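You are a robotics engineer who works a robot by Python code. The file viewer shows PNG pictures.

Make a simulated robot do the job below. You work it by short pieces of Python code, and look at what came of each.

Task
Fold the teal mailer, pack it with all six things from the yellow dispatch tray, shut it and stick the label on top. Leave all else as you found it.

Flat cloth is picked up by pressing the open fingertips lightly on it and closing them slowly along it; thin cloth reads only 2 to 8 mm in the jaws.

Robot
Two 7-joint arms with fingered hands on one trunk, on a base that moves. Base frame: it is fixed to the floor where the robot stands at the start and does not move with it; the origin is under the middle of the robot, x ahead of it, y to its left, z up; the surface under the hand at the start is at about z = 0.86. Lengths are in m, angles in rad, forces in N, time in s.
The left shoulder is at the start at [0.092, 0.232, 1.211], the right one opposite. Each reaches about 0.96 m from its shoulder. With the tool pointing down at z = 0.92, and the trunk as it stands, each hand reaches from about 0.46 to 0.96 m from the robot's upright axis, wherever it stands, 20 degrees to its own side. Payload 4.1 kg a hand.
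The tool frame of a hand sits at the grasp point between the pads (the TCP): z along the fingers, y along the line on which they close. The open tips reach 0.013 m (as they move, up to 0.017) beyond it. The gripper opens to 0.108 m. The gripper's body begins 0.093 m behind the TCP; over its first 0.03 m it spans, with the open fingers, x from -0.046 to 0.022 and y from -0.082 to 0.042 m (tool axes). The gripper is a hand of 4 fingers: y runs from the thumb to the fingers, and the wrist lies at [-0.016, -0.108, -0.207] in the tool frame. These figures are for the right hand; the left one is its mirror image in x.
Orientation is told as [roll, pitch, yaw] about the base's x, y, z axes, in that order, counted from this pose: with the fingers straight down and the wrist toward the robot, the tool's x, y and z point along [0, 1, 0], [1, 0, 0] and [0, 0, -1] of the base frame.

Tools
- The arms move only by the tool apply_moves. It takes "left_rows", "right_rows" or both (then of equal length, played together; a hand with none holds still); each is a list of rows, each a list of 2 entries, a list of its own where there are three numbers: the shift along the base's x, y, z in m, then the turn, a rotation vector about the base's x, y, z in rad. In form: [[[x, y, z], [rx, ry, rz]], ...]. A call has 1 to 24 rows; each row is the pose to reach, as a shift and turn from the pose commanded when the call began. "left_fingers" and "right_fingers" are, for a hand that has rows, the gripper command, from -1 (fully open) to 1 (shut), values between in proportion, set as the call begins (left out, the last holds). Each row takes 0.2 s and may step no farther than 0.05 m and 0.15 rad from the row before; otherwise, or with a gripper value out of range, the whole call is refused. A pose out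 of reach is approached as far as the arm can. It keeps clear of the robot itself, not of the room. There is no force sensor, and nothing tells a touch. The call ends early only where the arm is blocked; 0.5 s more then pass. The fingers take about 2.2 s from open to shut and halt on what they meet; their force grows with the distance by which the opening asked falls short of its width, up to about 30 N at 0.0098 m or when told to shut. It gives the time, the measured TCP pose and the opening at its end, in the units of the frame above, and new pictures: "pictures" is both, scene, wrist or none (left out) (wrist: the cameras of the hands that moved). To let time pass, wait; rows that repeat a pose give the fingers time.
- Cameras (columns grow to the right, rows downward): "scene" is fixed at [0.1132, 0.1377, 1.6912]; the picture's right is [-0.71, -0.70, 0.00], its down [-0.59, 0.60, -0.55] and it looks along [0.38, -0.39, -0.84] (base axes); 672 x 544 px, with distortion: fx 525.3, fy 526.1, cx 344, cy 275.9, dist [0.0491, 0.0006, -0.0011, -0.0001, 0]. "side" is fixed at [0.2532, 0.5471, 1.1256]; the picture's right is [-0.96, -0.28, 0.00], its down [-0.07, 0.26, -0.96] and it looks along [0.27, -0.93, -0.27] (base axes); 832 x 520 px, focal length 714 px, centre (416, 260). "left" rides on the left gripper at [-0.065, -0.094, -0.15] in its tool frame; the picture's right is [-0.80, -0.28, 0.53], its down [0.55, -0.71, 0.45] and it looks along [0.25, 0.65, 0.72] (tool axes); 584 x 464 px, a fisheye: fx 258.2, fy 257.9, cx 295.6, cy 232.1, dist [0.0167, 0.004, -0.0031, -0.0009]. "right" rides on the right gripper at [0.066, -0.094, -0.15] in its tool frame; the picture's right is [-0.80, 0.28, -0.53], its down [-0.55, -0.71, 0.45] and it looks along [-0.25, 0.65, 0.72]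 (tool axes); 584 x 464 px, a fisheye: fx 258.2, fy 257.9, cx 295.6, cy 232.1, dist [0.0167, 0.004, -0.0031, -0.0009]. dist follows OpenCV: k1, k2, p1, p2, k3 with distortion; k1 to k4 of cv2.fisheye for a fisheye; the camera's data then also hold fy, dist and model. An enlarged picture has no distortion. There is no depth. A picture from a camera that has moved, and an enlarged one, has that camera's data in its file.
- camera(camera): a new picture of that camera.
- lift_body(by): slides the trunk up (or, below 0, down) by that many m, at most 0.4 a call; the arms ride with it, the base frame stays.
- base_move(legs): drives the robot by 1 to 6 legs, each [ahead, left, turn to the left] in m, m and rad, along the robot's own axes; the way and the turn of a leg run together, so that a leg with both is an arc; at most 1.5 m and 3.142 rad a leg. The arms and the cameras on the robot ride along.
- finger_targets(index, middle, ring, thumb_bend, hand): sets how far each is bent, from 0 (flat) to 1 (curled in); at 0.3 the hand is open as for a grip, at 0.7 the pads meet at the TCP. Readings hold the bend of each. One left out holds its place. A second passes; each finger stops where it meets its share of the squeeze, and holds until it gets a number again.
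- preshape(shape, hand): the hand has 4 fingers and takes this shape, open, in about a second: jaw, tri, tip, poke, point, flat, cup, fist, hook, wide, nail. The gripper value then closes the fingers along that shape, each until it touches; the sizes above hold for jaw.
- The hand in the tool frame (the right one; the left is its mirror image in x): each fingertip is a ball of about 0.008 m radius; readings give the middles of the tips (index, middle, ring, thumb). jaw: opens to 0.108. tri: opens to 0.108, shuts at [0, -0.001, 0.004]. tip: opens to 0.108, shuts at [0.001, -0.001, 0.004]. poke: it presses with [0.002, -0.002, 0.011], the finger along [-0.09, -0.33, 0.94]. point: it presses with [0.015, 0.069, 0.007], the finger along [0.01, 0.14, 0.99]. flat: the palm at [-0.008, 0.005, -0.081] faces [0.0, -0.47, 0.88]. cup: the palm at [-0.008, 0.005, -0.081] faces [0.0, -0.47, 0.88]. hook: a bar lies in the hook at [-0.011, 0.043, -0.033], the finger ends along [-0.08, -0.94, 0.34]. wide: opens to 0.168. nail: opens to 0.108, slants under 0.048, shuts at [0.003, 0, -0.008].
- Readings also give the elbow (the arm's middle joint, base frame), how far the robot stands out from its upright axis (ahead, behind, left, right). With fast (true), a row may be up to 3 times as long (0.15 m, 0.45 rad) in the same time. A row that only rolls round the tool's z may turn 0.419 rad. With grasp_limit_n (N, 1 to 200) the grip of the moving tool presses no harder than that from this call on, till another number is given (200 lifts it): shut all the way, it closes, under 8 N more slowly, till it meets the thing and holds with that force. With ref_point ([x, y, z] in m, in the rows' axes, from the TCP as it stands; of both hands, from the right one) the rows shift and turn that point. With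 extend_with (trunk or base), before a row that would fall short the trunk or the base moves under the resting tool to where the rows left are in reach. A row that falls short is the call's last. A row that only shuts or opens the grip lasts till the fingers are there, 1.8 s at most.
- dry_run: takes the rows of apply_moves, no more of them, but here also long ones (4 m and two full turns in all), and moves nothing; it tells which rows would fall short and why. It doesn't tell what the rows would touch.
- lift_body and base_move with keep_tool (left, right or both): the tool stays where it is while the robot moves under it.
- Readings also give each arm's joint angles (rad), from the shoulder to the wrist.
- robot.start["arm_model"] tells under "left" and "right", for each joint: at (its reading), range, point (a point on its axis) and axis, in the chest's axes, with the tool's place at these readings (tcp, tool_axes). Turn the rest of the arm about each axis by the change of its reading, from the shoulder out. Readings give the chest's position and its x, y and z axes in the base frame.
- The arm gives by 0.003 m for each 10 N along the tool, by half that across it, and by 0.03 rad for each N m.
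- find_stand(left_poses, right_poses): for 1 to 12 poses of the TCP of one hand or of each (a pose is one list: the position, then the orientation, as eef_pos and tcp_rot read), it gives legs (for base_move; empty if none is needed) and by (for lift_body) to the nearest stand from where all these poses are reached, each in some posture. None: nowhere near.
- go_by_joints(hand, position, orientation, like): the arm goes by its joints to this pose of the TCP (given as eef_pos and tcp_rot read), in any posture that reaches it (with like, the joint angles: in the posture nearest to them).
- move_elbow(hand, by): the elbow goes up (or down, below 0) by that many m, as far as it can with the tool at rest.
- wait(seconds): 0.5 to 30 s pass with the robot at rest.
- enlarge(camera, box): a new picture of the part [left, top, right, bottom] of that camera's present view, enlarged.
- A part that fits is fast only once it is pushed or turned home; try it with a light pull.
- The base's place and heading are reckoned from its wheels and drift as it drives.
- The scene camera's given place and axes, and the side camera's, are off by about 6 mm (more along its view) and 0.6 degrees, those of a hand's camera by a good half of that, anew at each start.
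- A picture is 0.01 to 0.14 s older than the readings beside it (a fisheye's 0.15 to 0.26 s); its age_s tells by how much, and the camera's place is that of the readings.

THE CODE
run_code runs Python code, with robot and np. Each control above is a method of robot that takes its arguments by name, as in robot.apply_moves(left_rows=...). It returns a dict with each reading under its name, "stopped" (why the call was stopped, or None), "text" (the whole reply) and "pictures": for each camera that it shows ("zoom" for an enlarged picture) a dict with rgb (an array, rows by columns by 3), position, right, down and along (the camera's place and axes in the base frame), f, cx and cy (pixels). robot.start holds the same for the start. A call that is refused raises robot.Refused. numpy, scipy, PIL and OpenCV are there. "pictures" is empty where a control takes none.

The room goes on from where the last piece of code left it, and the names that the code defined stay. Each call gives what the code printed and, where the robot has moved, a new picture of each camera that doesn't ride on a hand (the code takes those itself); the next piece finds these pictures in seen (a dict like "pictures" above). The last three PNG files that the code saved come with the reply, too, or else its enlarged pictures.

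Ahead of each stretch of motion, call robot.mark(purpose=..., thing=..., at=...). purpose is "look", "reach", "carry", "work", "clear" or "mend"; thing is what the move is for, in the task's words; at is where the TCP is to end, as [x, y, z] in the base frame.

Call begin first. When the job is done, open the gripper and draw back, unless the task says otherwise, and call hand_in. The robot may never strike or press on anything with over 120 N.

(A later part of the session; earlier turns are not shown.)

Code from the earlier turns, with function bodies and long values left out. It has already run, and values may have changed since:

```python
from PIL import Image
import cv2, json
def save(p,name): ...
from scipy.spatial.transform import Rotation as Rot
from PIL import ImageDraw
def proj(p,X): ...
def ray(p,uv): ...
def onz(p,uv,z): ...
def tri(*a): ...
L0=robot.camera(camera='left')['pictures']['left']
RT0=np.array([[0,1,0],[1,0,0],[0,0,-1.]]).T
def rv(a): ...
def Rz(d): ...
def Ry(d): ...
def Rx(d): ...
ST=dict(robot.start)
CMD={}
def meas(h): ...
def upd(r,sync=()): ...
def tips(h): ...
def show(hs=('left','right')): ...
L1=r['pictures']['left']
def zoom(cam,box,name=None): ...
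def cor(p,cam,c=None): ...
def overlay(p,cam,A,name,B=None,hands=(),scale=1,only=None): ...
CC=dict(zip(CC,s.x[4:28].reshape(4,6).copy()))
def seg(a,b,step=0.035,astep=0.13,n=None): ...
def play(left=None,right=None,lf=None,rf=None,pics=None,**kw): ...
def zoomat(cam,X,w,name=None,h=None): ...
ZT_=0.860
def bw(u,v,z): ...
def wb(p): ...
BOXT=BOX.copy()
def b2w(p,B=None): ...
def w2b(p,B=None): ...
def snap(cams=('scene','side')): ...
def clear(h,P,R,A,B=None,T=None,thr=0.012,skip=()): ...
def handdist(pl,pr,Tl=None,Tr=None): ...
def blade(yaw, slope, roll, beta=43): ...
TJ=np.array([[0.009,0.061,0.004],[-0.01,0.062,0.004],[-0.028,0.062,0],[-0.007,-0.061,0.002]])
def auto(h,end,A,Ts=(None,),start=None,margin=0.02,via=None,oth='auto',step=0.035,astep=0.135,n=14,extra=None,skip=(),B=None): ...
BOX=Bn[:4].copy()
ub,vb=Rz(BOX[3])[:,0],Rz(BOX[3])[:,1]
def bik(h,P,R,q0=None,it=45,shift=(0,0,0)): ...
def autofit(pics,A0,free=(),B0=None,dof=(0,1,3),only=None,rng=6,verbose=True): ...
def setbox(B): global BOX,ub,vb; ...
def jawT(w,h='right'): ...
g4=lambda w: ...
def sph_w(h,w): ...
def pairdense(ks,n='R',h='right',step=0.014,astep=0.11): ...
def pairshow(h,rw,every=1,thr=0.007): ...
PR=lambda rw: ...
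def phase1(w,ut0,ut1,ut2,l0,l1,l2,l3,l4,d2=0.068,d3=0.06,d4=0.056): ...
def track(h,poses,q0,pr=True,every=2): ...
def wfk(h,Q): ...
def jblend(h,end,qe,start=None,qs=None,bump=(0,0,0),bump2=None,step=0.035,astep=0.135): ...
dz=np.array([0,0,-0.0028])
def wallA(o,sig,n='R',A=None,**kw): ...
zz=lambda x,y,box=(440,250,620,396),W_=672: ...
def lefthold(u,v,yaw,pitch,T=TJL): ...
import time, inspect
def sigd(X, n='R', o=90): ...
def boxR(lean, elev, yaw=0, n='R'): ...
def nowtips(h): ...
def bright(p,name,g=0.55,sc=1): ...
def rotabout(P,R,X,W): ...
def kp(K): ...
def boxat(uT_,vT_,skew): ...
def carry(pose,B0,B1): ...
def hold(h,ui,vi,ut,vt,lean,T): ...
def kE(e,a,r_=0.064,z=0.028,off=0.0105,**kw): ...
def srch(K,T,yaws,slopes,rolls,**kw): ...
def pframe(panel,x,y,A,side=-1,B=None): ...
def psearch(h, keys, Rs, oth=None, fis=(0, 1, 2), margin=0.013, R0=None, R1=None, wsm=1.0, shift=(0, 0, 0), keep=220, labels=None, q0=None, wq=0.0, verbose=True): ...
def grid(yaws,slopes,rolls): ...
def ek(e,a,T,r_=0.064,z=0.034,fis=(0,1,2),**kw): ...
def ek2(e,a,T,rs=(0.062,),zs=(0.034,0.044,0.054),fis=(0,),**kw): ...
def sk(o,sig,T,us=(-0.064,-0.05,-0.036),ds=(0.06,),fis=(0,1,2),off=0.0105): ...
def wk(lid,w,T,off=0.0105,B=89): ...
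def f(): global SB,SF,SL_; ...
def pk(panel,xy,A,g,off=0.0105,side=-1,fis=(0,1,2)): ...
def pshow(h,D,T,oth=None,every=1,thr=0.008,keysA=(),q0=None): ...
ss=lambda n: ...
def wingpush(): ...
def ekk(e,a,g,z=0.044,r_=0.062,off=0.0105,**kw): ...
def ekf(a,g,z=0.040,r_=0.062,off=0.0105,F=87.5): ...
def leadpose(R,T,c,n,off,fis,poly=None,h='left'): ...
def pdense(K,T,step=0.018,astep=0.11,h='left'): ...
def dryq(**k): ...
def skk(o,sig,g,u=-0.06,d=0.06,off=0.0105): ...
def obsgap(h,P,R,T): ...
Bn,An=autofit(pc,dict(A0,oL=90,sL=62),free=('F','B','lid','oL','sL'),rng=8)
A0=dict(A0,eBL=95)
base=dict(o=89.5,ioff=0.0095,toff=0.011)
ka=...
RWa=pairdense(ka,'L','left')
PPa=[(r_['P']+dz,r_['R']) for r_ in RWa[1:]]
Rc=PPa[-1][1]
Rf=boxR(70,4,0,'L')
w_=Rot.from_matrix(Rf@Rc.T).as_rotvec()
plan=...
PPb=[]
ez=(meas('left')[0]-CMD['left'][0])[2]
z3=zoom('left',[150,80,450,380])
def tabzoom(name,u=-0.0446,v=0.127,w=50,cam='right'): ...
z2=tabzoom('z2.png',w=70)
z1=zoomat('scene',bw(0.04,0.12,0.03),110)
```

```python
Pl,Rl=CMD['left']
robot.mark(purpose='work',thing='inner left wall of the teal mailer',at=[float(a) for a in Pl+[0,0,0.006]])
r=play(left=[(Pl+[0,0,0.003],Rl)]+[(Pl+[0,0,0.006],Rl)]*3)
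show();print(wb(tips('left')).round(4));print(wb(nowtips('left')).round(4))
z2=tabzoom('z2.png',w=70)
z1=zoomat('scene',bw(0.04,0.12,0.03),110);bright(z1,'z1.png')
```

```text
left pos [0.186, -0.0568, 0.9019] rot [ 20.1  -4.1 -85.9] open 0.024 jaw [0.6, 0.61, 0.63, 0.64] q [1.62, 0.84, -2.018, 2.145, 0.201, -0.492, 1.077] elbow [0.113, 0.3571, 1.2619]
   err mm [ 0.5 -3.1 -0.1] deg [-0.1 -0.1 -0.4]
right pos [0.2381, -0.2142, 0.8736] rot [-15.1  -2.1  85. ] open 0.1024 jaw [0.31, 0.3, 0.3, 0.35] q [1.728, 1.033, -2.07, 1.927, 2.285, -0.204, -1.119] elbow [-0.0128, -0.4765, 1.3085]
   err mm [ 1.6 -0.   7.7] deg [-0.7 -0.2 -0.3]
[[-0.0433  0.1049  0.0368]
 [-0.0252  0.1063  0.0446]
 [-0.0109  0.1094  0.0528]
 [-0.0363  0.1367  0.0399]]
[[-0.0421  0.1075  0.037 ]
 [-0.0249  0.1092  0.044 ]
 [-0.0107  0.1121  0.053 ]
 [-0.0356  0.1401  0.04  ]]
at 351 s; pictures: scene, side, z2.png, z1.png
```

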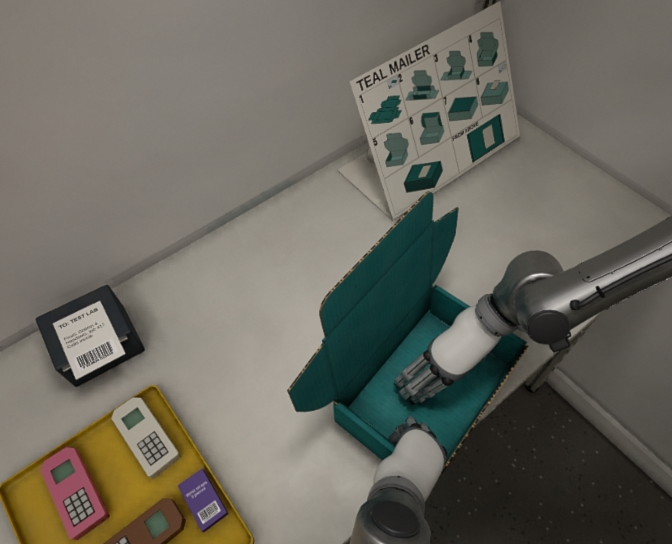

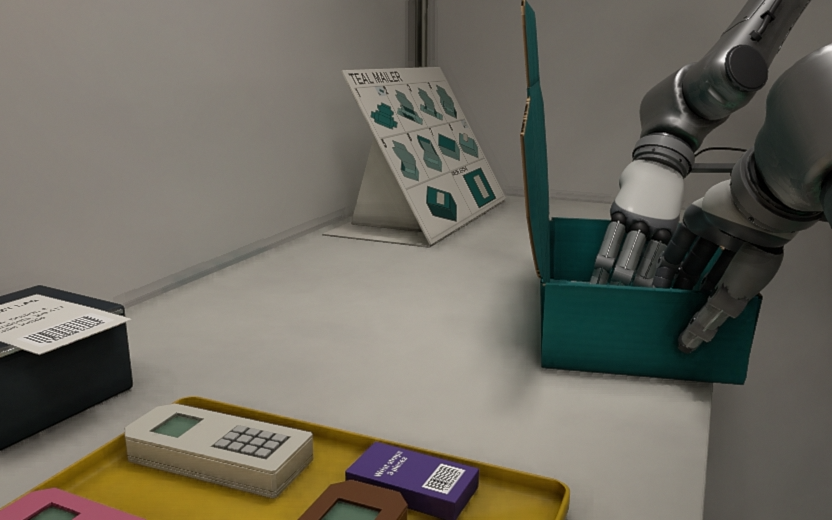

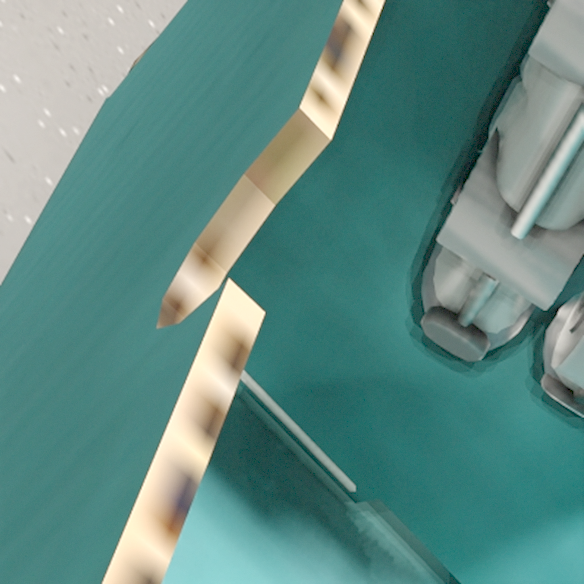

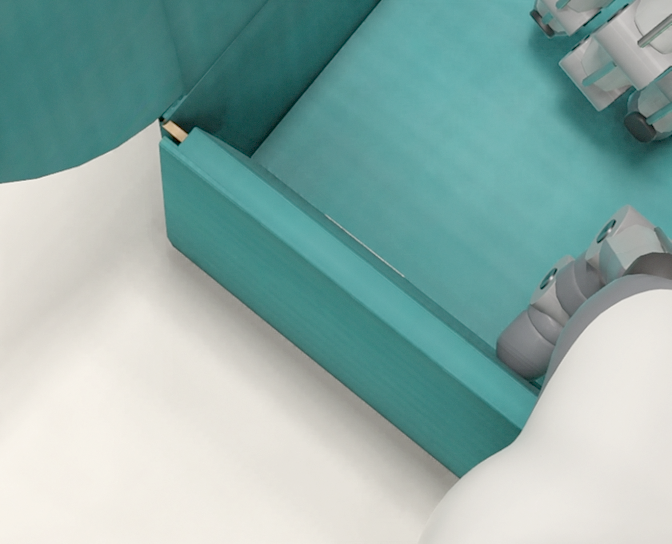

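```python
r=upd(robot.wait(seconds=2))
show(('left',));print(wb(tips('left')).round(4));print(wb(nowtips('left')).round(4))
z2=tabzoom('z2.png',w=70)
z1=zoomat('scene',bw(0.04,0.12,0.03),110);bright(z1,'z1.png')
```

```text
left pos [0.186, -0.0544, 0.901] rot [ 20.1  -4.1 -85.8] open 0.0138 jaw [0.67, 0.66, 0.66, 0.67] q [1.621, 0.841, -2.019, 2.147, 0.202, -0.492, 1.077] elbow [0.1122, 0.3624, 1.2606]
   err mm [ 0.5 -0.7 -1. ] deg [-0.1 -0.1 -0.2]
[[-0.0428  0.1161  0.0367]
 [-0.0248  0.1159  0.043 ]
 [-0.0101  0.1153  0.0544]
 [-0.0367  0.1355  0.0392]]
[[-0.0414  0.1165  0.037 ]
 [-0.0244  0.1162  0.043 ]
 [-0.0094  0.116   0.054 ]
 [-0.0369  0.1362  0.041 ]]
at 355 s; pictures: scene, side, z2.png, z1.png
```

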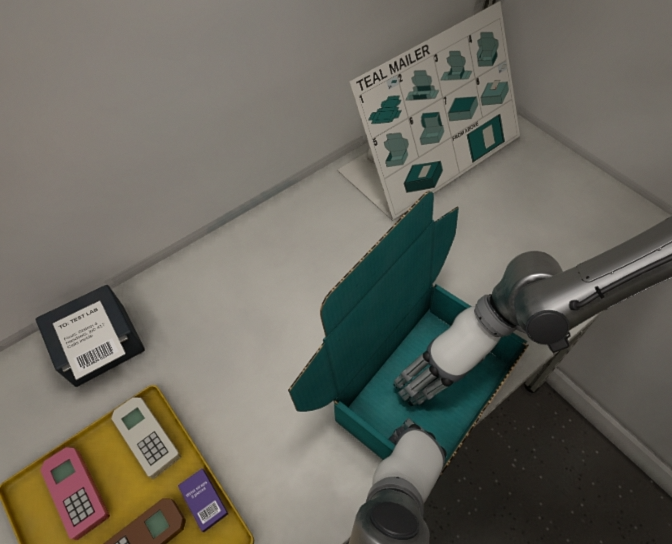

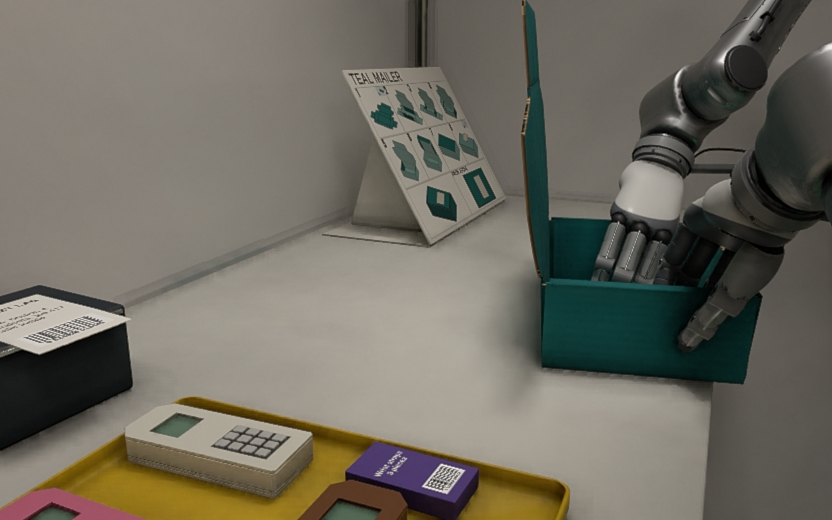

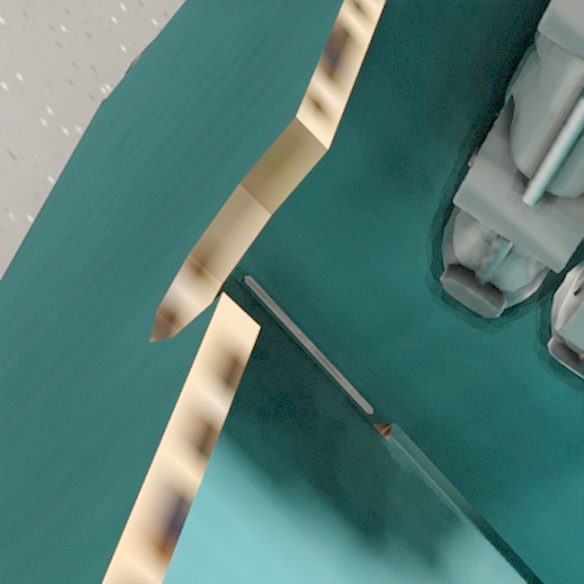

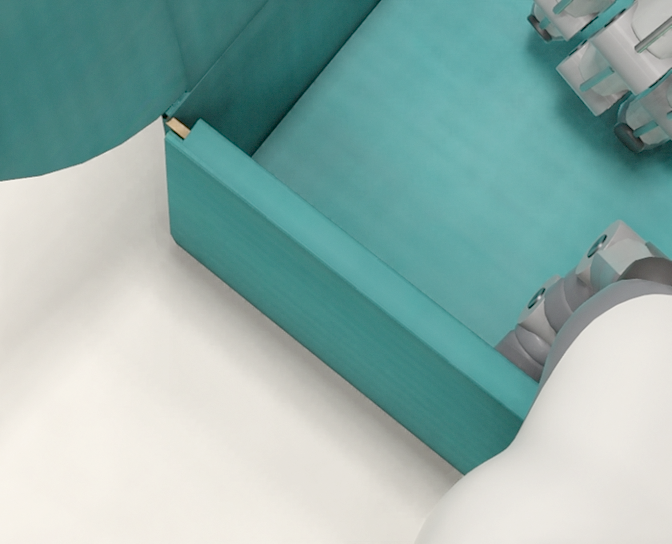

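```python
Pl,Rl=CMD['left']
pz=[(Pl-[0,0,d_],rv(ub*np.radians(a_))@Rl) for d_,a_ in((0.005,2.5),(0.010,5),(0.0135,5))]
robot.mark(purpose='work',thing='tabs of the left wall',at=[float(a) for a in pz[-1][0]])
r=play(left=pz)
show();print(wb(tips('left')).round(4))
z2=tabzoom('z2.png',w=70)
z1=zoomat('scene',bw(0.04,0.12,0.03),110);bright(z1,'z1.png')
```

```text
left pos [0.1865, -0.0552, 0.9001] rot [ 20.5   0.1 -86. ] open 0.0119 jaw [0.68, 0.67, 0.67, 0.68] q [1.698, 0.791, -2.075, 2.14, 0.288, -0.506, 1.056] elbow [0.1177, 0.3371, 1.2823]
   err mm [ 1.  -1.5 11.6] deg [-0.9 -0.5 -0.5]
right pos [0.2372, -0.2131, 0.8739] rot [-15.2  -2.7  85.5] open 0.1029 jaw [0.33, 0.3, 0.3, 0.34] q [1.696, 1.042, -2.033, 1.915, 2.286, -0.225, -1.14] elbow [-0.0143, -0.4778, 1.3003]
   err mm [0.7 1.1 8. ] deg [-0.2 -0.4  0.2]
[[-0.0388  0.1158  0.0352]
 [-0.0249  0.1153  0.0403]
 [-0.0094  0.1148  0.0523]
 [-0.0356  0.1345  0.0383]]
at 356 s; pictures: scene, side, z2.png, z1.png
```

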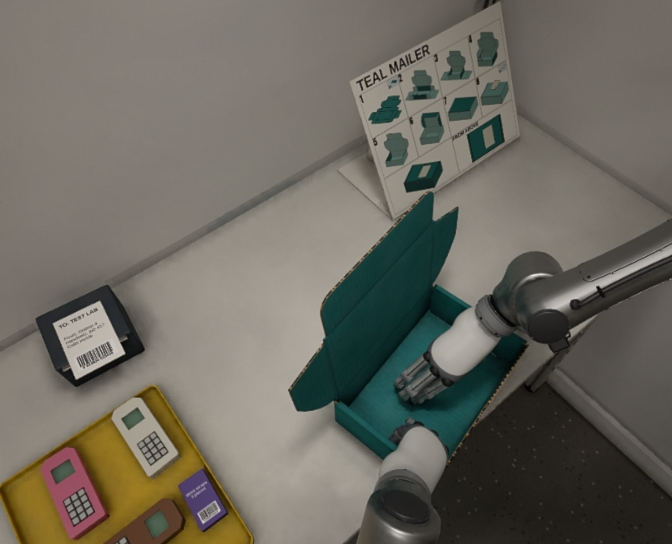

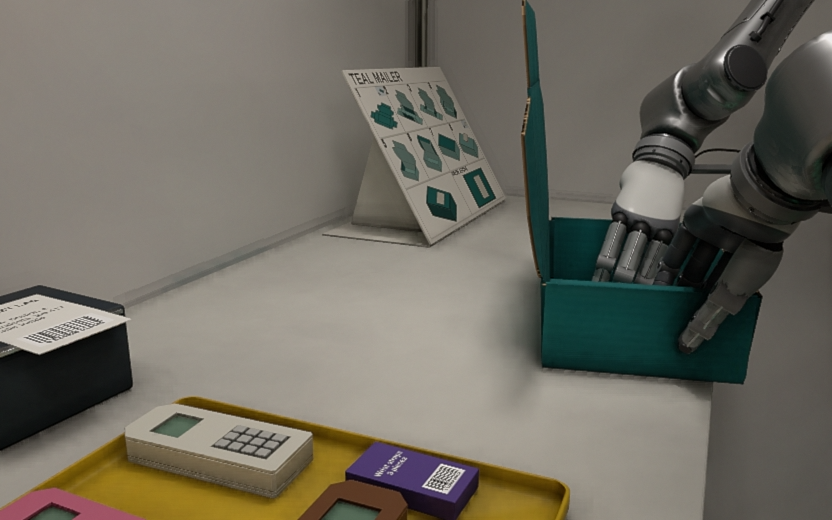

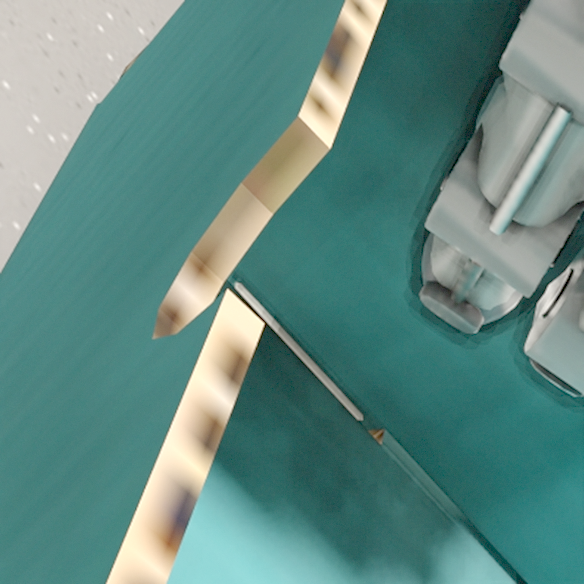

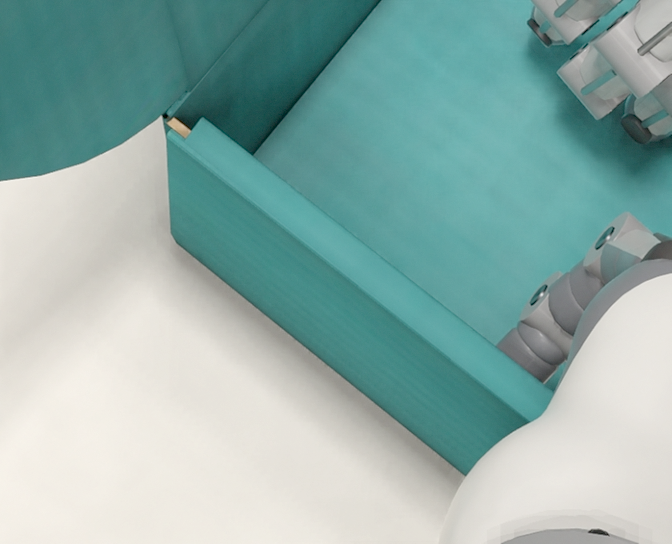

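```python
A0=dict(A0,F=88,B=87,eBL=90,eFL=90,oL=90,sL=90,iL=90)
pc=snap();Bn,An=autofit(pc,A0,free=('F','B','lid'),rng=6);setbox(Bn);A0=dict(A0,lid=An['lid']+An['B']-87)
BC=BOX.copy();BN=boxat(-0.075,0.07,0)
def tw(u,v,z):
    p=b2w([u,v,0],BOXT);p[2]=ZT_+z;return p
def wt(p):
    q=w2b(p,BOXT);q[...,2]=np.array(p)[...,2]-ZT_;return q
Pl,Rl=CMD['left'];Pn=(Pl+[0,0,0.0112],Rl)
SL=[carry(Pn,BC,BC+(BN-BC)*t) for t in ss(7)]
Pr,Rr=CMD['right']
up=[(Pr+[0,0,0.012],Rr),(Pr+[0,0,0.04],Rr),(Pr+[0,0,0.072],Rr)]
park=(tw(-0.235,-0.235,0.15),Rz(BOXT[3])@Rz(-BOX[3])@blade(50,25,25))
Rp=auto('right',park,A0,Ts=(TJ,),start=up[-1],via=[[0,0,0.08],[0,0,0.05]],margin=0.025)
Rq=up+Rp;Lq=[(Pl+[0,0,0.006],Rl)]+[Pn]*4+SL
for i in range(max(len(Lq),len(Rq))):
    P,R=Rq[min(i,len(Rq)-1)];t=([0]*5+ss(7)+[1]*9)[i];Bk=BC+(BN-BC)*t
    print(i,wt(P).round(3),clear('right',P,R,A0,B=Bk,T=TJ,thr=0.025),handdist(Lq[min(i,len(Lq)-1)],(P,R))[2])
print(dryq(left=Lq,right=Rq));o_=track('right',Rq,ST['right_joint angles'],every=4)
print(wt(np.r_[ST['robot x, y, heading'][:2],0]))
```

```text
[ 0.2323 -0.1808  0.8648  4.644 ] T [-0.1228  0.0025] 12.3 {'F': 89.0, 'B': 87.0, 'lid': -3.7, 'wL': -1.0, 'eBL': 90.0, 'eBR': 90.0, 'eFR': 90.0, 'oR': 90.0, 'sR': 90.0, 'iR': 90.0, 'eFL': 90.0, 'oL': 90.0, 'sL': 90.0, 'iL': 90.0} n [247, 286] med 0.57
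auto: worst shortfall mm 0.1 min gap 24.9 [-0.01  0.07  0.05 -0.    0.   -0.   -0.    0.01  0.02 -0.    0.   -0.  ]
0 [-0.114 -0.03   0.018] base/idxT:2 base/thT:2 base/midT:7 eFR/th3:21 eFR/th2:21 eBR/th3:25 eBR/th2:25 oR/th3:23 oR/th2:23 sR/th1:24 iR/th3:17 iR/th2:17 iR/thT:23 table/idxT:7 0.053
1 [-0.114 -0.03   0.046] eFR/th3:21 eFR/th2:21 oR/th3:23 oR/th2:23 sR/th2:20 sR/th3:21 iR/th3:17 iR/th2:17 iR/thT:23 0.052
2 [-0.114 -0.03   0.078] sR/th3:21 sR/th2:22 sR/thT:25 iR/th3:21 iR/th2:22 iR/thT:23 0.055
3 [-0.132 -0.034  0.099]  0.052
4 [-0.148 -0.046  0.115]  0.059
5 [-0.162 -0.065  0.128] oR/thT:25 sR/thT:23 iR/thT:23 0.079
6 [-0.175 -0.089  0.136]  0.112
7 [-0.188 -0.116  0.142]  0.155
8 [-0.199 -0.146  0.146]  0.204
9 [-0.211 -0.177  0.148]  0.254
10 [-0.223 -0.207  0.149]  0.302
11 [-0.235 -0.235  0.15 ]  0.344
every row is in reach
0 [ 1.03  1.09 -1.16  1.95  1.6  -0.73 -0.73] m0.56 e0.000 dq0.87 wrist [-0.05 -0.14  0.22] elb [-0.38 -0.39  0.27]
4 [ 0.91  1.21 -0.84  2.13  1.63 -0.85 -0.4 ] m0.39 e0.000 dq0.13 wrist [-0.1  -0.17  0.3 ] elb [-0.42 -0.43  0.28]
8 [ 0.39  1.44 -0.33  2.23  1.81 -0.74 -0.16] m0.28 e0.000 dq0.18 wrist [-0.2  -0.27  0.31] elb [-0.55 -0.49  0.29]
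11 [-0.11  1.26  0.28  2.2   1.83 -0.92  0.  ] m0.31 e0.000 dq0.17 wrist [-0.28 -0.35  0.29] elb [-0.65 -0.49  0.21]
[-0.7377  0.1158 -0.86  ]
at 356 s; pictures: scene, side
```

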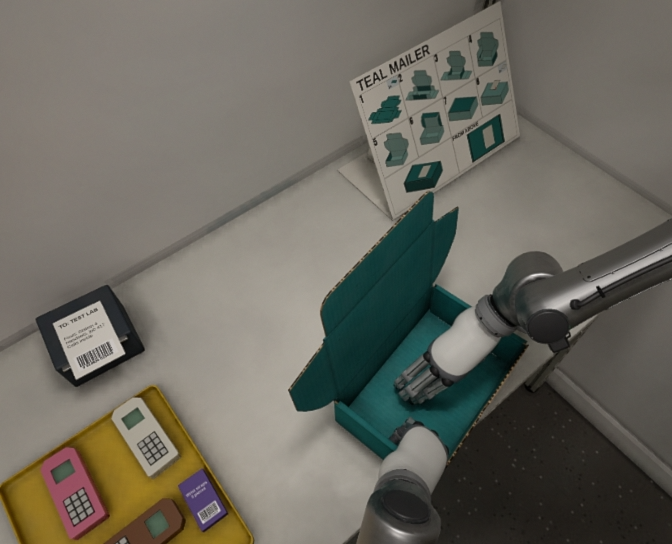

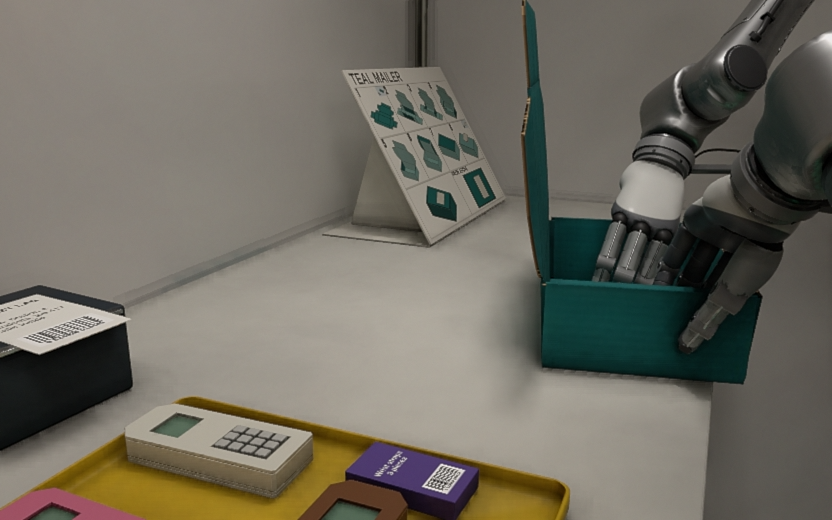

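```python
park=(tw(-0.235,-0.205,0.15),Rz(BOXT[3])@Rz(-BOX[3])@blade(42,20,20))
Rp=auto('right',park,A0,Ts=(TJ,),start=up[-1],via=[[0,0,0.08],[0,0,0.05]],margin=0.025)
Rq=up+Rp
t_=dryq(left=Lq,right=Rq);print(t_);o_=track('right',Rq,ST['right_joint angles'],every=5)
if 'every row' in t_:
    robot.mark(purpose='carry',thing='teal mailer',at=[float(a) for a in SL[-1][0]])
    r=play(left=Lq,right=Rq)
    show();print(wt(np.array(ST['right_elbow'])))
    pc=snap();Bn,An=autofit(pc,A0,free=('F','B','lid'),B0=BN,rng=12)
    overlay(pc['scene'],'scene',An,'o1.png',B=Bn,scale=2)
```

```text
auto: worst shortfall mm 0.1 min gap 24.9 [-0.    0.06  0.05 -0.01  0.   -0.   -0.    0.01  0.02 -0.    0.   -0.  ]
every row is in reach
0 [ 1.03  1.09 -1.16  1.95  1.6  -0.73 -0.73] m0.56 e0.000 dq0.87 wrist [-0.05 -0.14  0.22] elb [-0.38 -0.39  0.27]
5 [ 0.82  1.26 -0.78  2.19  1.56 -0.78 -0.29] m0.32 e0.000 dq0.11 wrist [-0.13 -0.18  0.3 ] elb [-0.45 -0.45  0.28]
10 [ 0.13  1.57 -0.24  2.34  1.61 -0.42  0.08] m0.17 e0.000 dq0.19 wrist [-0.25 -0.28  0.29] elb [-0.6  -0.5   0.32]
12 [-0.33  1.57  0.15  2.36  1.59 -0.32  0.23] m0.16 e0.000 dq0.23 wrist [-0.3  -0.31  0.28] elb [-0.66 -0.51  0.32]
left pos [0.2706, 0.0117, 0.9009] rot [ 20.1   0.6 -97.8] open 0.0097 jaw [0.67, 0.66, 0.66, 0.68] q [1.766, 0.887, -2.241, 1.881, 0.339, 0.021, 0.796] elbow [0.1012, 0.3653, 1.3121]
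   err mm [ 0.6 -2.2  1.2] deg [-0.4  0.   0. ]
right pos [0.0913, -0.3702, 1.0101] rot [ 20.7 -24.8  18.4] open 0.1044 jaw [0.32, 0.3, 0.3, 0.33] q [1.861, 1.955, -2.152, 2.349, 2.499, -0.099, -0.586] elbow [-0.3316, -0.6019, 1.3064]
   err mm [-2.1  1.3  0.1] deg [ 0.2 -0.4  0.1]
[-0.6255 -0.49    0.4464]
[ 0.2848 -0.1218  0.8648 -9.0414] T [-0.0786  0.068 ] -1.4 {'F': 96.2, 'B': 87.8, 'lid': -2.2, 'wL': -1.0, 'eBL': 90.0, 'eBR': 90.0, 'eFR': 90.0, 'oR': 90.0, 'sR': 90.0, 'iR': 90.0, 'eFL': 90.0, 'oL': 90.0, 'sL': 90.0, 'iL': 90.0} n [222, 290] med 0.56
at 359 s; pictures: scene, side, o1.png
```

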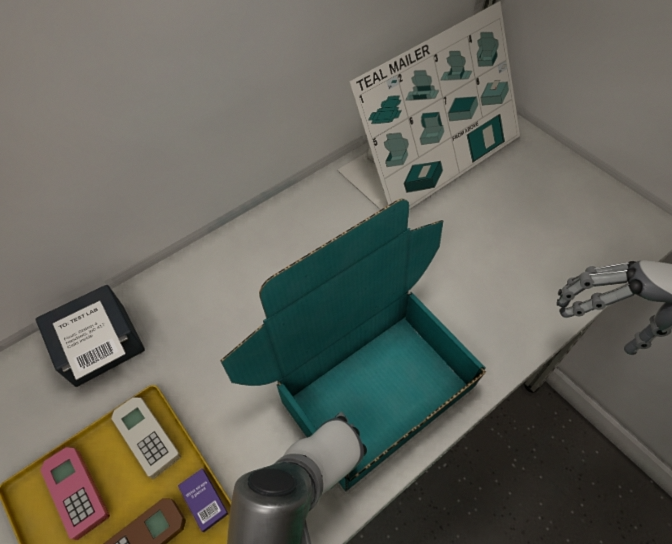

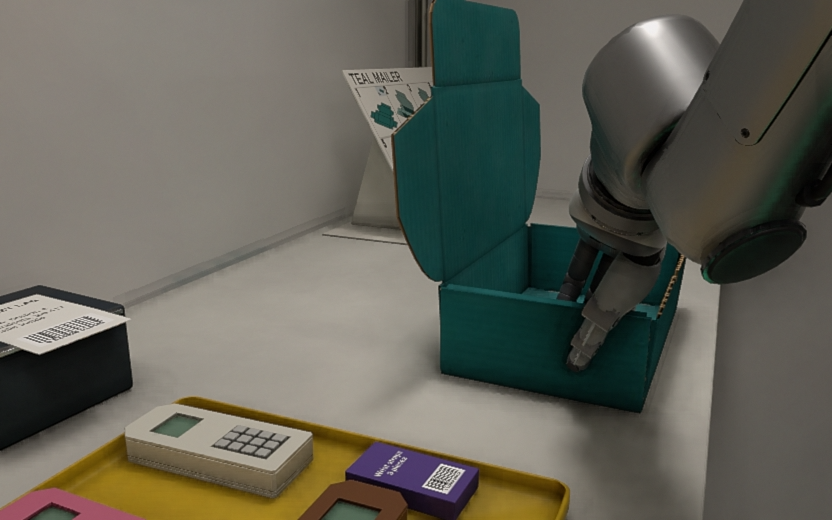

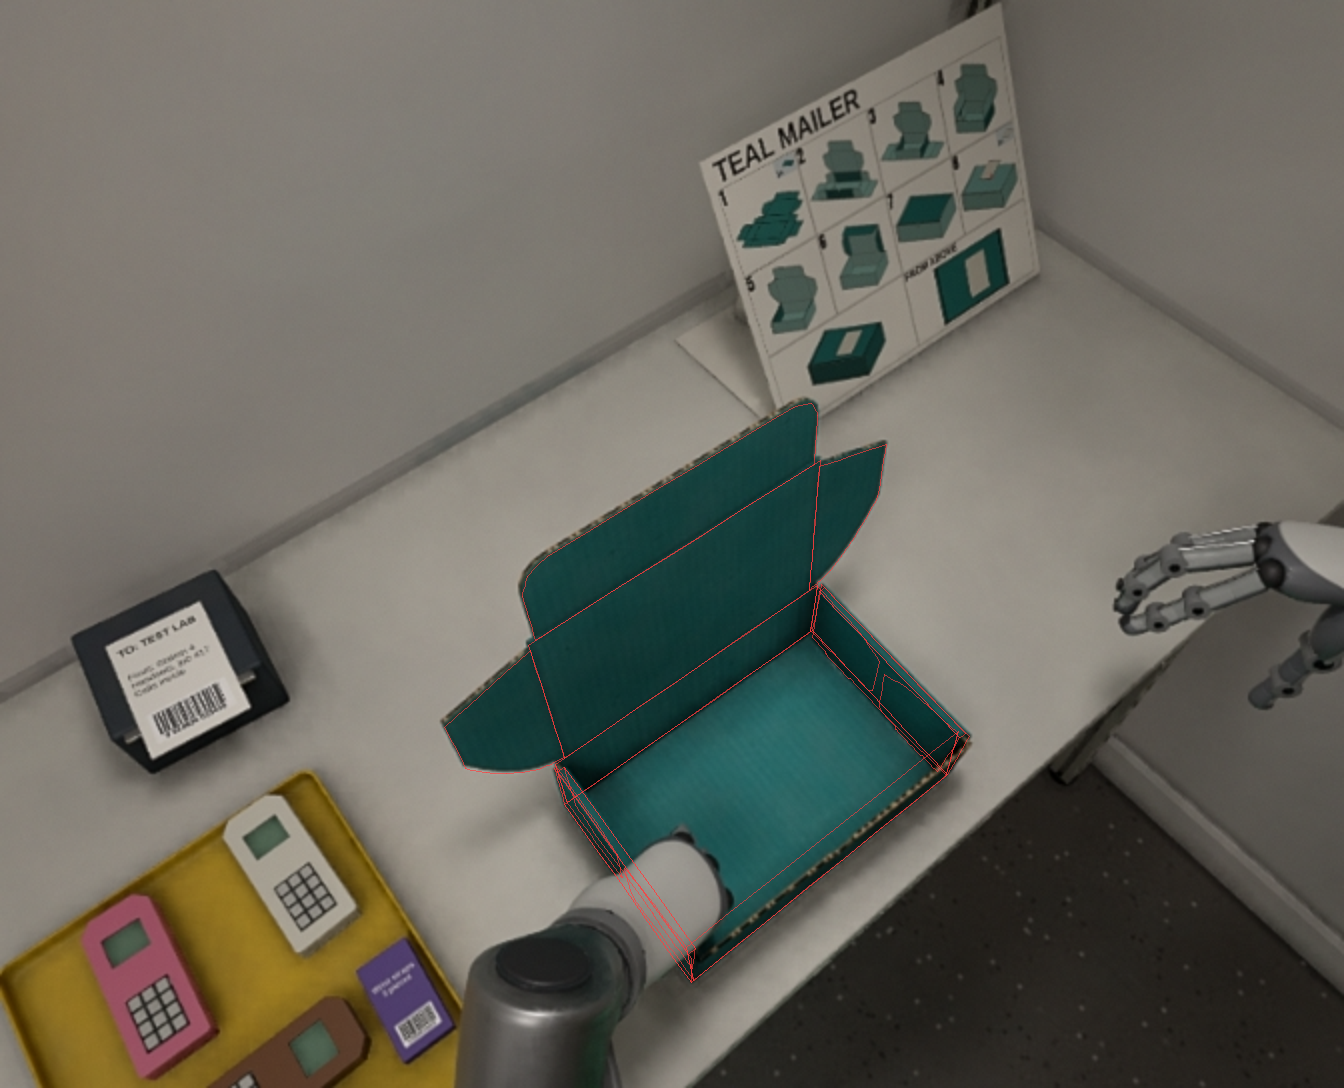

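```python
Bn,An=autofit(pc,dict(A0,F=88),free=('B','lid'),B0=Bn,rng=5,only=('lid','T','wL','wR','oL','oR','B','base','sR'));setbox(Bn);A0=dict(A0,F=88,B=An['B'],lid=An['lid'])
TS=zoom('scene',[0,370,260,544]);save(TS,'ts.png')
TD=zoom('side',[0,330,600,520]);save(TD,'td.png')
print(type(L0),L0.keys() if hasattr(L0,'keys') else '', np.round(L0['position'],3),np.round(L1['position'],3))
im=Image.new('RGB',(1168,464));im.paste(Image.fromarray(L0['rgb']),(0,0));im.paste(Image.fromarray(L1['rgb']),(584,0));im.save('l01.png')
print(CC)
```

```text
[ 0.2849 -0.1219  0.8648 -9.0623] T [-0.0785  0.0679] -1.4 {'F': 88.0, 'B': 87.6, 'lid': -2.0, 'wL': -1.0, 'eBL': 90.0, 'eBR': 90.0, 'eFR': 90.0, 'oR': 90.0, 'sR': 90.0, 'iR': 90.0, 'eFL': 90.0, 'oL': 90.0, 'sL': 90.0, 'iL': 90.0} n [170, 193] med 0.54
<class 'dict'> dict_keys(['position', 'right', 'down', 'along', 'f', 'cx', 'cy', 'fy', 'dist', 'model', 'age_s', 'rgb']) [ 0.584 -0.114  1.172] [ 0.318 -0.178  1.172]
{'scene': array([-0.0006, -0.    , -0.0008, -0.0039,  0.0062,  0.0092]), 'side': array([-0.0008, -0.0023, -0.0052, -0.0043,  0.0025, -0.0049]), 'left': array([-0.0036, -0.001 ,  0.0078, -0.0079,  0.0038, -0.0011]), 'right': array([-0.0013, -0.0026, -0.0001,  0.004 , -0.005 , -0.0037])}
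at 359 s; pictures: ts.png, td.png, l01.png
```

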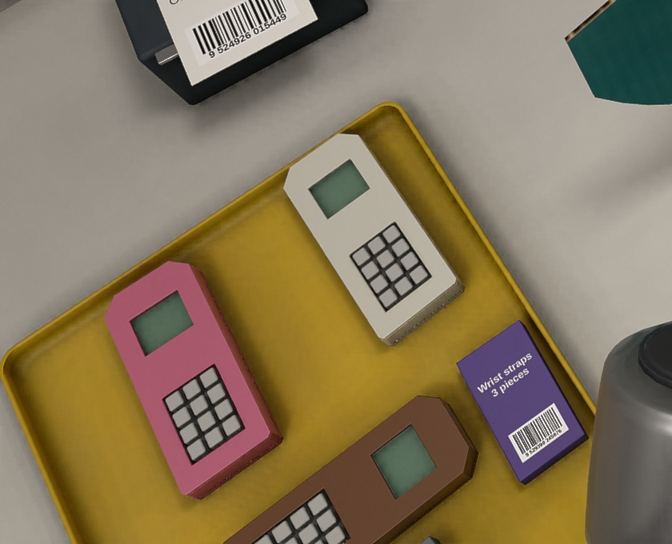

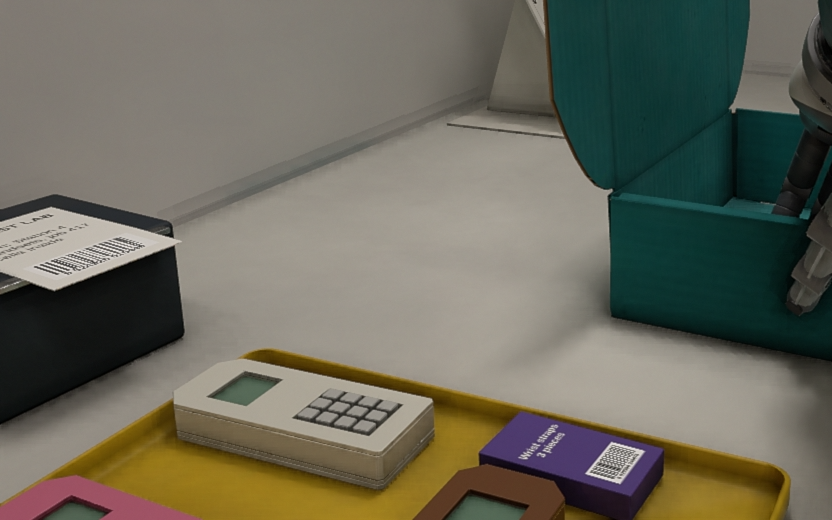

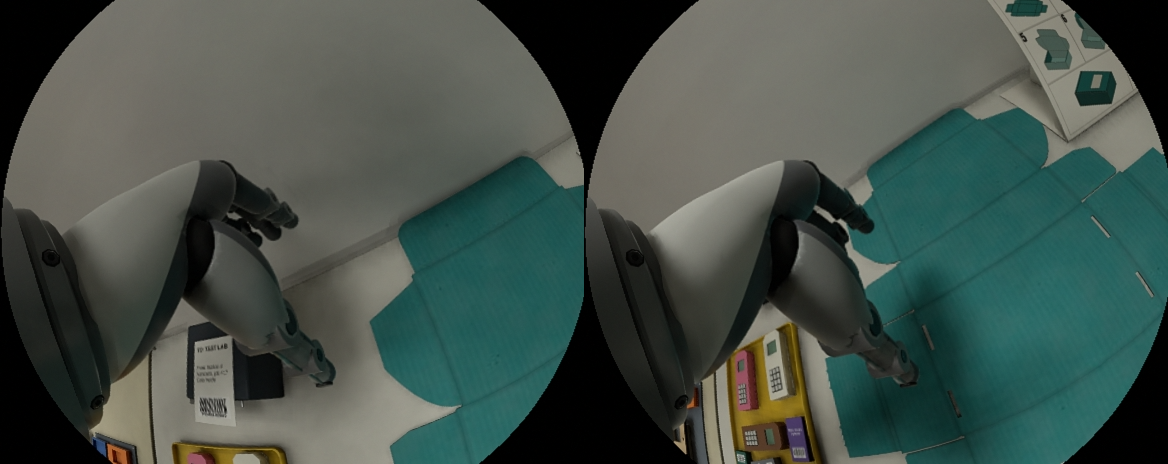

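```python
cs,cd=cor(TS,'scene'),cor(TD,'side')
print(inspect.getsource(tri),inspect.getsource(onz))
def tr2(a,b,pa=None,pb=None):
    r_=tri([(pa or cs,a),(pb or cd,b)]) if False else None
    o=[];A_=np.zeros((3,3));b_=np.zeros(3)
    for p,uv in((pa or cs,a),(pb or cd,b)):
        d=np.array(ray(p,uv)).reshape(-1,3)[-1];d=d/np.linalg.norm(d);M=np.eye(3)-np.outer(d,d);A_+=M;b_+=M@np.array(p['position']);o.append((M,np.array(p['position'])))
    X=np.linalg.solve(A_,b_);return X,np.linalg.norm(o[0][0]@(X-o[0][1]))*2
for nm,a,b in(('wNL',(386,341),(385,452)),('wNR',(459,279),(433,399)),('wFLc',(284,187),(174,402)),('wFRc',(358,135),(243,358)),('pFL',(457,364),(479,453)),('pFR',(520,321),(521,412)),('pNR',(585,434),(664,448)),('pNL',(521,481),(631,494)),('pinkFR',(188,262),(75,476)),('brF',(422,396),(460,470))):
    X,e=tr2(a,b);print(nm,wt(X).round(4),round(e*1000,1))
pl_=snap(('left',))['left'];pr_=snap(('right',))['right']
im=Image.new('RGB',(1168,464));im.paste(Image.fromarray(pl_['rgb']),(0,0));im.paste(Image.fromarray(pr_['rgb']),(584,0));im.save('l01.png')
z2=tabzoom('z2.png',u=0.04,w=70)
```

```text
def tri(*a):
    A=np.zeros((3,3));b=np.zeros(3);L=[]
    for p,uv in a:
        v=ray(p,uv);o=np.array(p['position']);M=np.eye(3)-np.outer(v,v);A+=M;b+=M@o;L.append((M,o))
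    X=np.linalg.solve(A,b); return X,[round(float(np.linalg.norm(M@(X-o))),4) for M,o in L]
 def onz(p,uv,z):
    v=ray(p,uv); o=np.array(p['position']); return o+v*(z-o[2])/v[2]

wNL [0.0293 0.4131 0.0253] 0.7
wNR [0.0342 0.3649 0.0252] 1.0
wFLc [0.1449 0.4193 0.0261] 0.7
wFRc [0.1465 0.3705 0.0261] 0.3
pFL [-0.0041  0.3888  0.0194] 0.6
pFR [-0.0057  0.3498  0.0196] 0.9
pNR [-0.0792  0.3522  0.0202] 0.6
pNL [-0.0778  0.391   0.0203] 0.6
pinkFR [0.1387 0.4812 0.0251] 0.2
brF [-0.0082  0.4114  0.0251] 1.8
at 359 s; pictures: l01.png, z2.png
```

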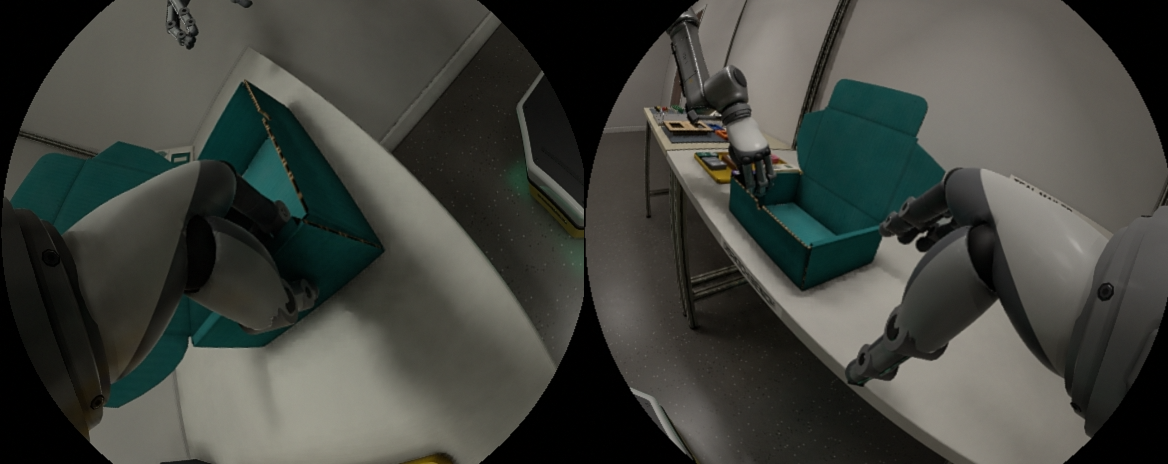

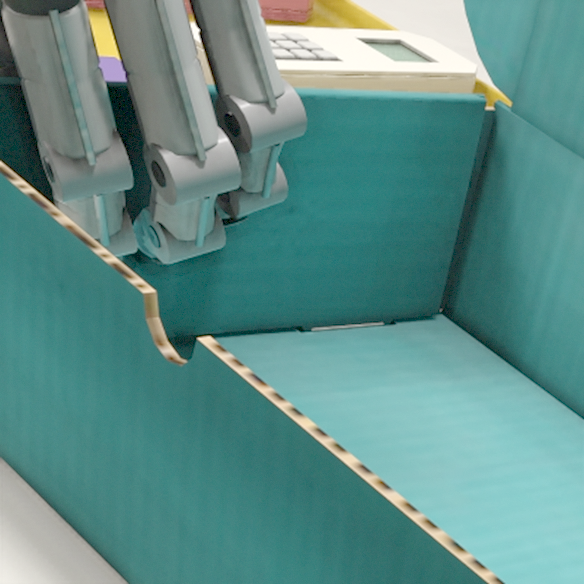

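```python
def orthoT(p,cam,z,u0=-0.17,u1=0.21,v0=0.30,v1=0.68,sc=2500,g=0.8,grid_=True,raw=False):
    q=p if raw else cor(p,cam);us=np.arange(u1,u0,-1/sc);vs=np.arange(v1,v0,-1/sc);U,V=np.meshgrid(us,vs,indexing='ij')
    X=b2w(np.c_[U.ravel(),V.ravel(),0*U.ravel()],BOXT);X[:,2]=ZT_+z;uv=proj(q,X).astype(np.float32)
    a=cv2.remap(p['rgb'],uv[:,0].reshape(U.shape),uv[:,1].reshape(U.shape),cv2.INTER_CUBIC);a=(((a/255.)**g)*255).astype(np.uint8)
    I=Image.fromarray(a);D=ImageDraw.Draw(I,'RGBA')
    if grid_:
        for u in np.arange(np.ceil(u0/0.05)*0.05,u1,0.05): y=(u1-u)*sc;D.line([(0,y),(I.width,y)],fill=(0,0,255,70));D.text((2,y),'%.2f'%u,fill=(255,255,255,255))
        for v in np.arange(np.ceil(v0/0.05)*0.05,v1,0.05): x=(v1-v)*sc;D.line([(x,0),(x,I.height)],fill=(0,0,255,70));D.text((x+2,2),'%.2f'%v,fill=(255,255,255,255))
    return I
orthoT(TS,'scene',0.0255).save('m1.png')
z=zoom('right',[100,135,190,200]);bright(z,'z2.png',g=0.7)
```

```text
at 359 s; pictures: m1.png, z2.png
```

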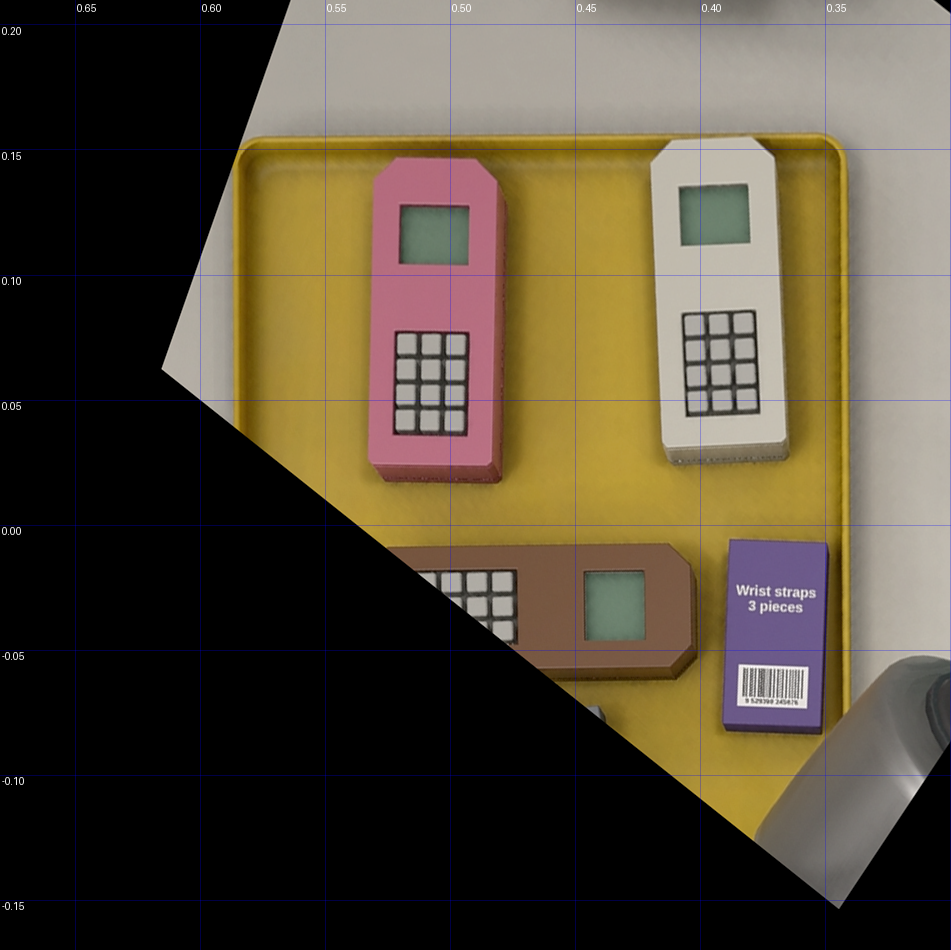

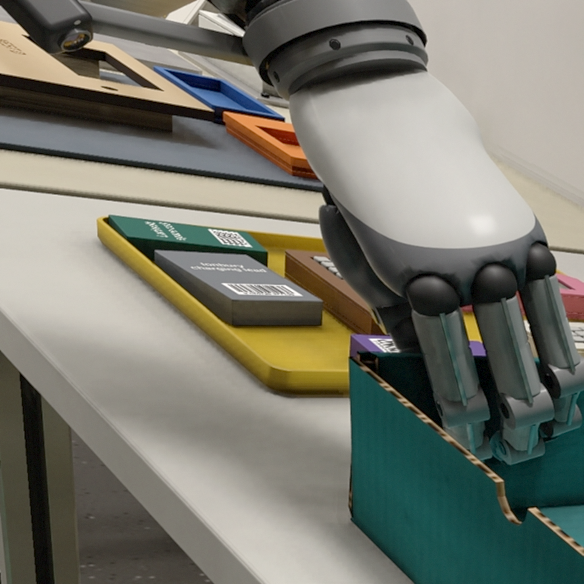

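```python
def oriT(yaw,lean=0,tilt=0):
    # yaw: direction thumb->fingers in the table frame; lean about that line (+: wrist to the index side for the left hand)
    return Rz(BOXT[3]+yaw)@Rx(lean)@Ry(tilt)@RT0
CAMB=np.array([0.2532,0.5471,1.1256])
def armgap(pts):
    fa=np.vstack([np.linspace(pts[1],pts[3],8),np.linspace(pts[3],pts[5],8)]);return np.linalg.norm(fa-CAMB,axis=1).min()
for fwd in(0.0,0.12,0.18):
    print('fwd',fwd)
    for nm,X in(('white',tw(0.093,0.3925,0.015)),('pink',tw(0.0855,0.507,0.015)),('box R',bw(0.012,-0.05,0.015)),('box L',bw(0.012,0.05,0.015))):
        s=''
        for yaw,lean in((-90,0),(-90,10),(90,0),(90,-10)):
            R=oriT(yaw,lean);Q,e,m,pts=bik('left',X[None],R[None],shift=(fwd,0,0),it=120)
            s+='| %d,%d e%.3f m%.2f elb%s cam%.2f '%(yaw,lean,e[0],m[0],wt(pts[0,3]).round(2),armgap(pts[0]))
        print(nm,s)
print((Rz(-BOXT[3])@oriT(-90,10)).round(2))
```

```text
fwd 0.0
white | -90,0 e0.239 m0.00 elb[-0.28  0.43  0.28] cam0.29 | -90,10 e0.141 m0.00 elb[-0.29  0.43  0.26] cam0.28 | 90,0 e0.027 m0.00 elb[-0.27  0.32  0.31] cam0.41 | 90,-10 e0.000 m0.25 elb[-0.27  0.36  0.3 ] cam0.38 
pink | -90,0 e0.284 m0.00 elb[-0.3   0.48  0.27] cam0.21 | -90,10 e0.209 m0.00 elb[-0.3   0.48  0.28] cam0.21 | 90,0 e0.085 m0.00 elb[-0.27  0.35  0.3 ] cam0.38 | 90,-10 e0.000 m0.38 elb[-0.28  0.44  0.31] cam0.30 
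box R | -90,0 e0.000 m0.75 elb[-0.27  0.37  0.28] cam0.37 | -90,10 e0.000 m0.83 elb[-0.27  0.39  0.31] cam0.35 | 90,0 e0.102 m0.00 elb[-0.37  0.09  0.3 ] cam0.59 | 90,-10 e0.000 m0.22 elb[-0.32  0.15  0.31] cam0.56 
box L | -90,0 e0.000 m0.96 elb[-0.29  0.45  0.28] cam0.29 | -90,10 e0.000 m1.00 elb[-0.29  0.47  0.3 ] cam0.27 | 90,0 e0.000 m0.30 elb[-0.28  0.24  0.34] cam0.49 | 90,-10 e0.000 m0.39 elb[-0.28  0.26  0.36] cam0.48 
fwd 0.12
white | -90,0 e0.000 m0.73 elb[-0.22  0.56  0.27] cam0.17 | -90,10 e0.000 m0.94 elb[-0.24  0.6   0.27] cam0.14 | 90,0 e0.000 m0.46 elb[-0.16  0.46  0.37] cam0.29 | 90,-10 e0.000 m0.54 elb[-0.17  0.48  0.38] cam0.27 
pink | -90,0 e0.000 m0.49 elb[-0.23  0.57  0.27] cam0.15 | -90,10 e0.000 m0.77 elb[-0.26  0.62  0.28] cam0.11 | 90,0 e0.000 m0.53 elb[-0.2   0.53  0.37] cam0.22 | 90,-10 e0.000 m0.60 elb[-0.21  0.56  0.38] cam0.20 
box R | -90,0 e0.000 m0.47 elb[-0.15  0.39  0.41] cam0.37 | -90,10 e0.000 m0.60 elb[-0.18  0.46  0.23] cam0.27 | 90,0 e0.000 m0.31 elb[-0.18  0.19  0.37] cam0.49 | 90,-10 e0.000 m0.36 elb[-0.19  0.19  0.38] cam0.49 
box L | -90,0 e0.000 m0.71 elb[-0.18  0.5   0.36] cam0.25 | -90,10 e0.000 m0.46 elb[-0.21  0.54  0.25] cam0.18 | 90,0 e0.000 m0.40 elb[-0.16  0.28  0.4 ] cam0.45 | 90,-10 e0.000 m0.45 elb[-0.16  0.27  0.41] cam0.45 
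fwd 0.18
white | -90,0 e0.000 m0.87 elb[-0.2   0.62  0.29] cam0.11 | -90,10 e0.000 m1.06 elb[-0.22  0.64  0.29] cam0.09 | 90,0 e0.000 m0.46 elb[-0.12  0.49  0.39] cam0.28 | 90,-10 e0.000 m0.51 elb[-0.12  0.51  0.4 ] cam0.27 
pink | -90,0 e0.000 m0.72 elb[-0.22  0.64  0.29] cam0.09 | -90,10 e0.000 m0.91 elb[-0.26  0.67  0.29] cam0.07 | 90,0 e0.000 m0.50 elb[-0.16  0.57  0.39] cam0.20 | 90,-10 e0.000 m0.56 elb[-0.17  0.59  0.39] cam0.19 
box R | -90,0 e0.000 m0.51 elb[-0.12  0.46  0.24] cam0.28 | -90,10 e0.000 m0.42 elb[-0.13  0.47  0.22] cam0.27 | 90,0 e0.000 m0.37 elb[-0.13  0.19  0.39] cam0.47 | 90,-10 e0.000 m0.36 elb[-0.13  0.18  0.4 ] cam0.47 
box L | -90,0 e0.000 m0.37 elb[-0.15  0.55  0.28] cam0.19 | -90,10 e0.000 m0.28 elb[-0.17  0.56  0.23] cam0.17 | 90,0 e0.000 m0.44 elb[-0.1   0.28  0.42] cam0.44 | 90,-10 e0.000 m0.48 elb[-0.11  0.27  0.43] cam0.44 
[[ 0.98 -0.    0.17]
 [-0.   -1.   -0.  ]
 [ 0.17  0.   -0.98]]
at 359 s; pictures: none, as the robot has not moved
```

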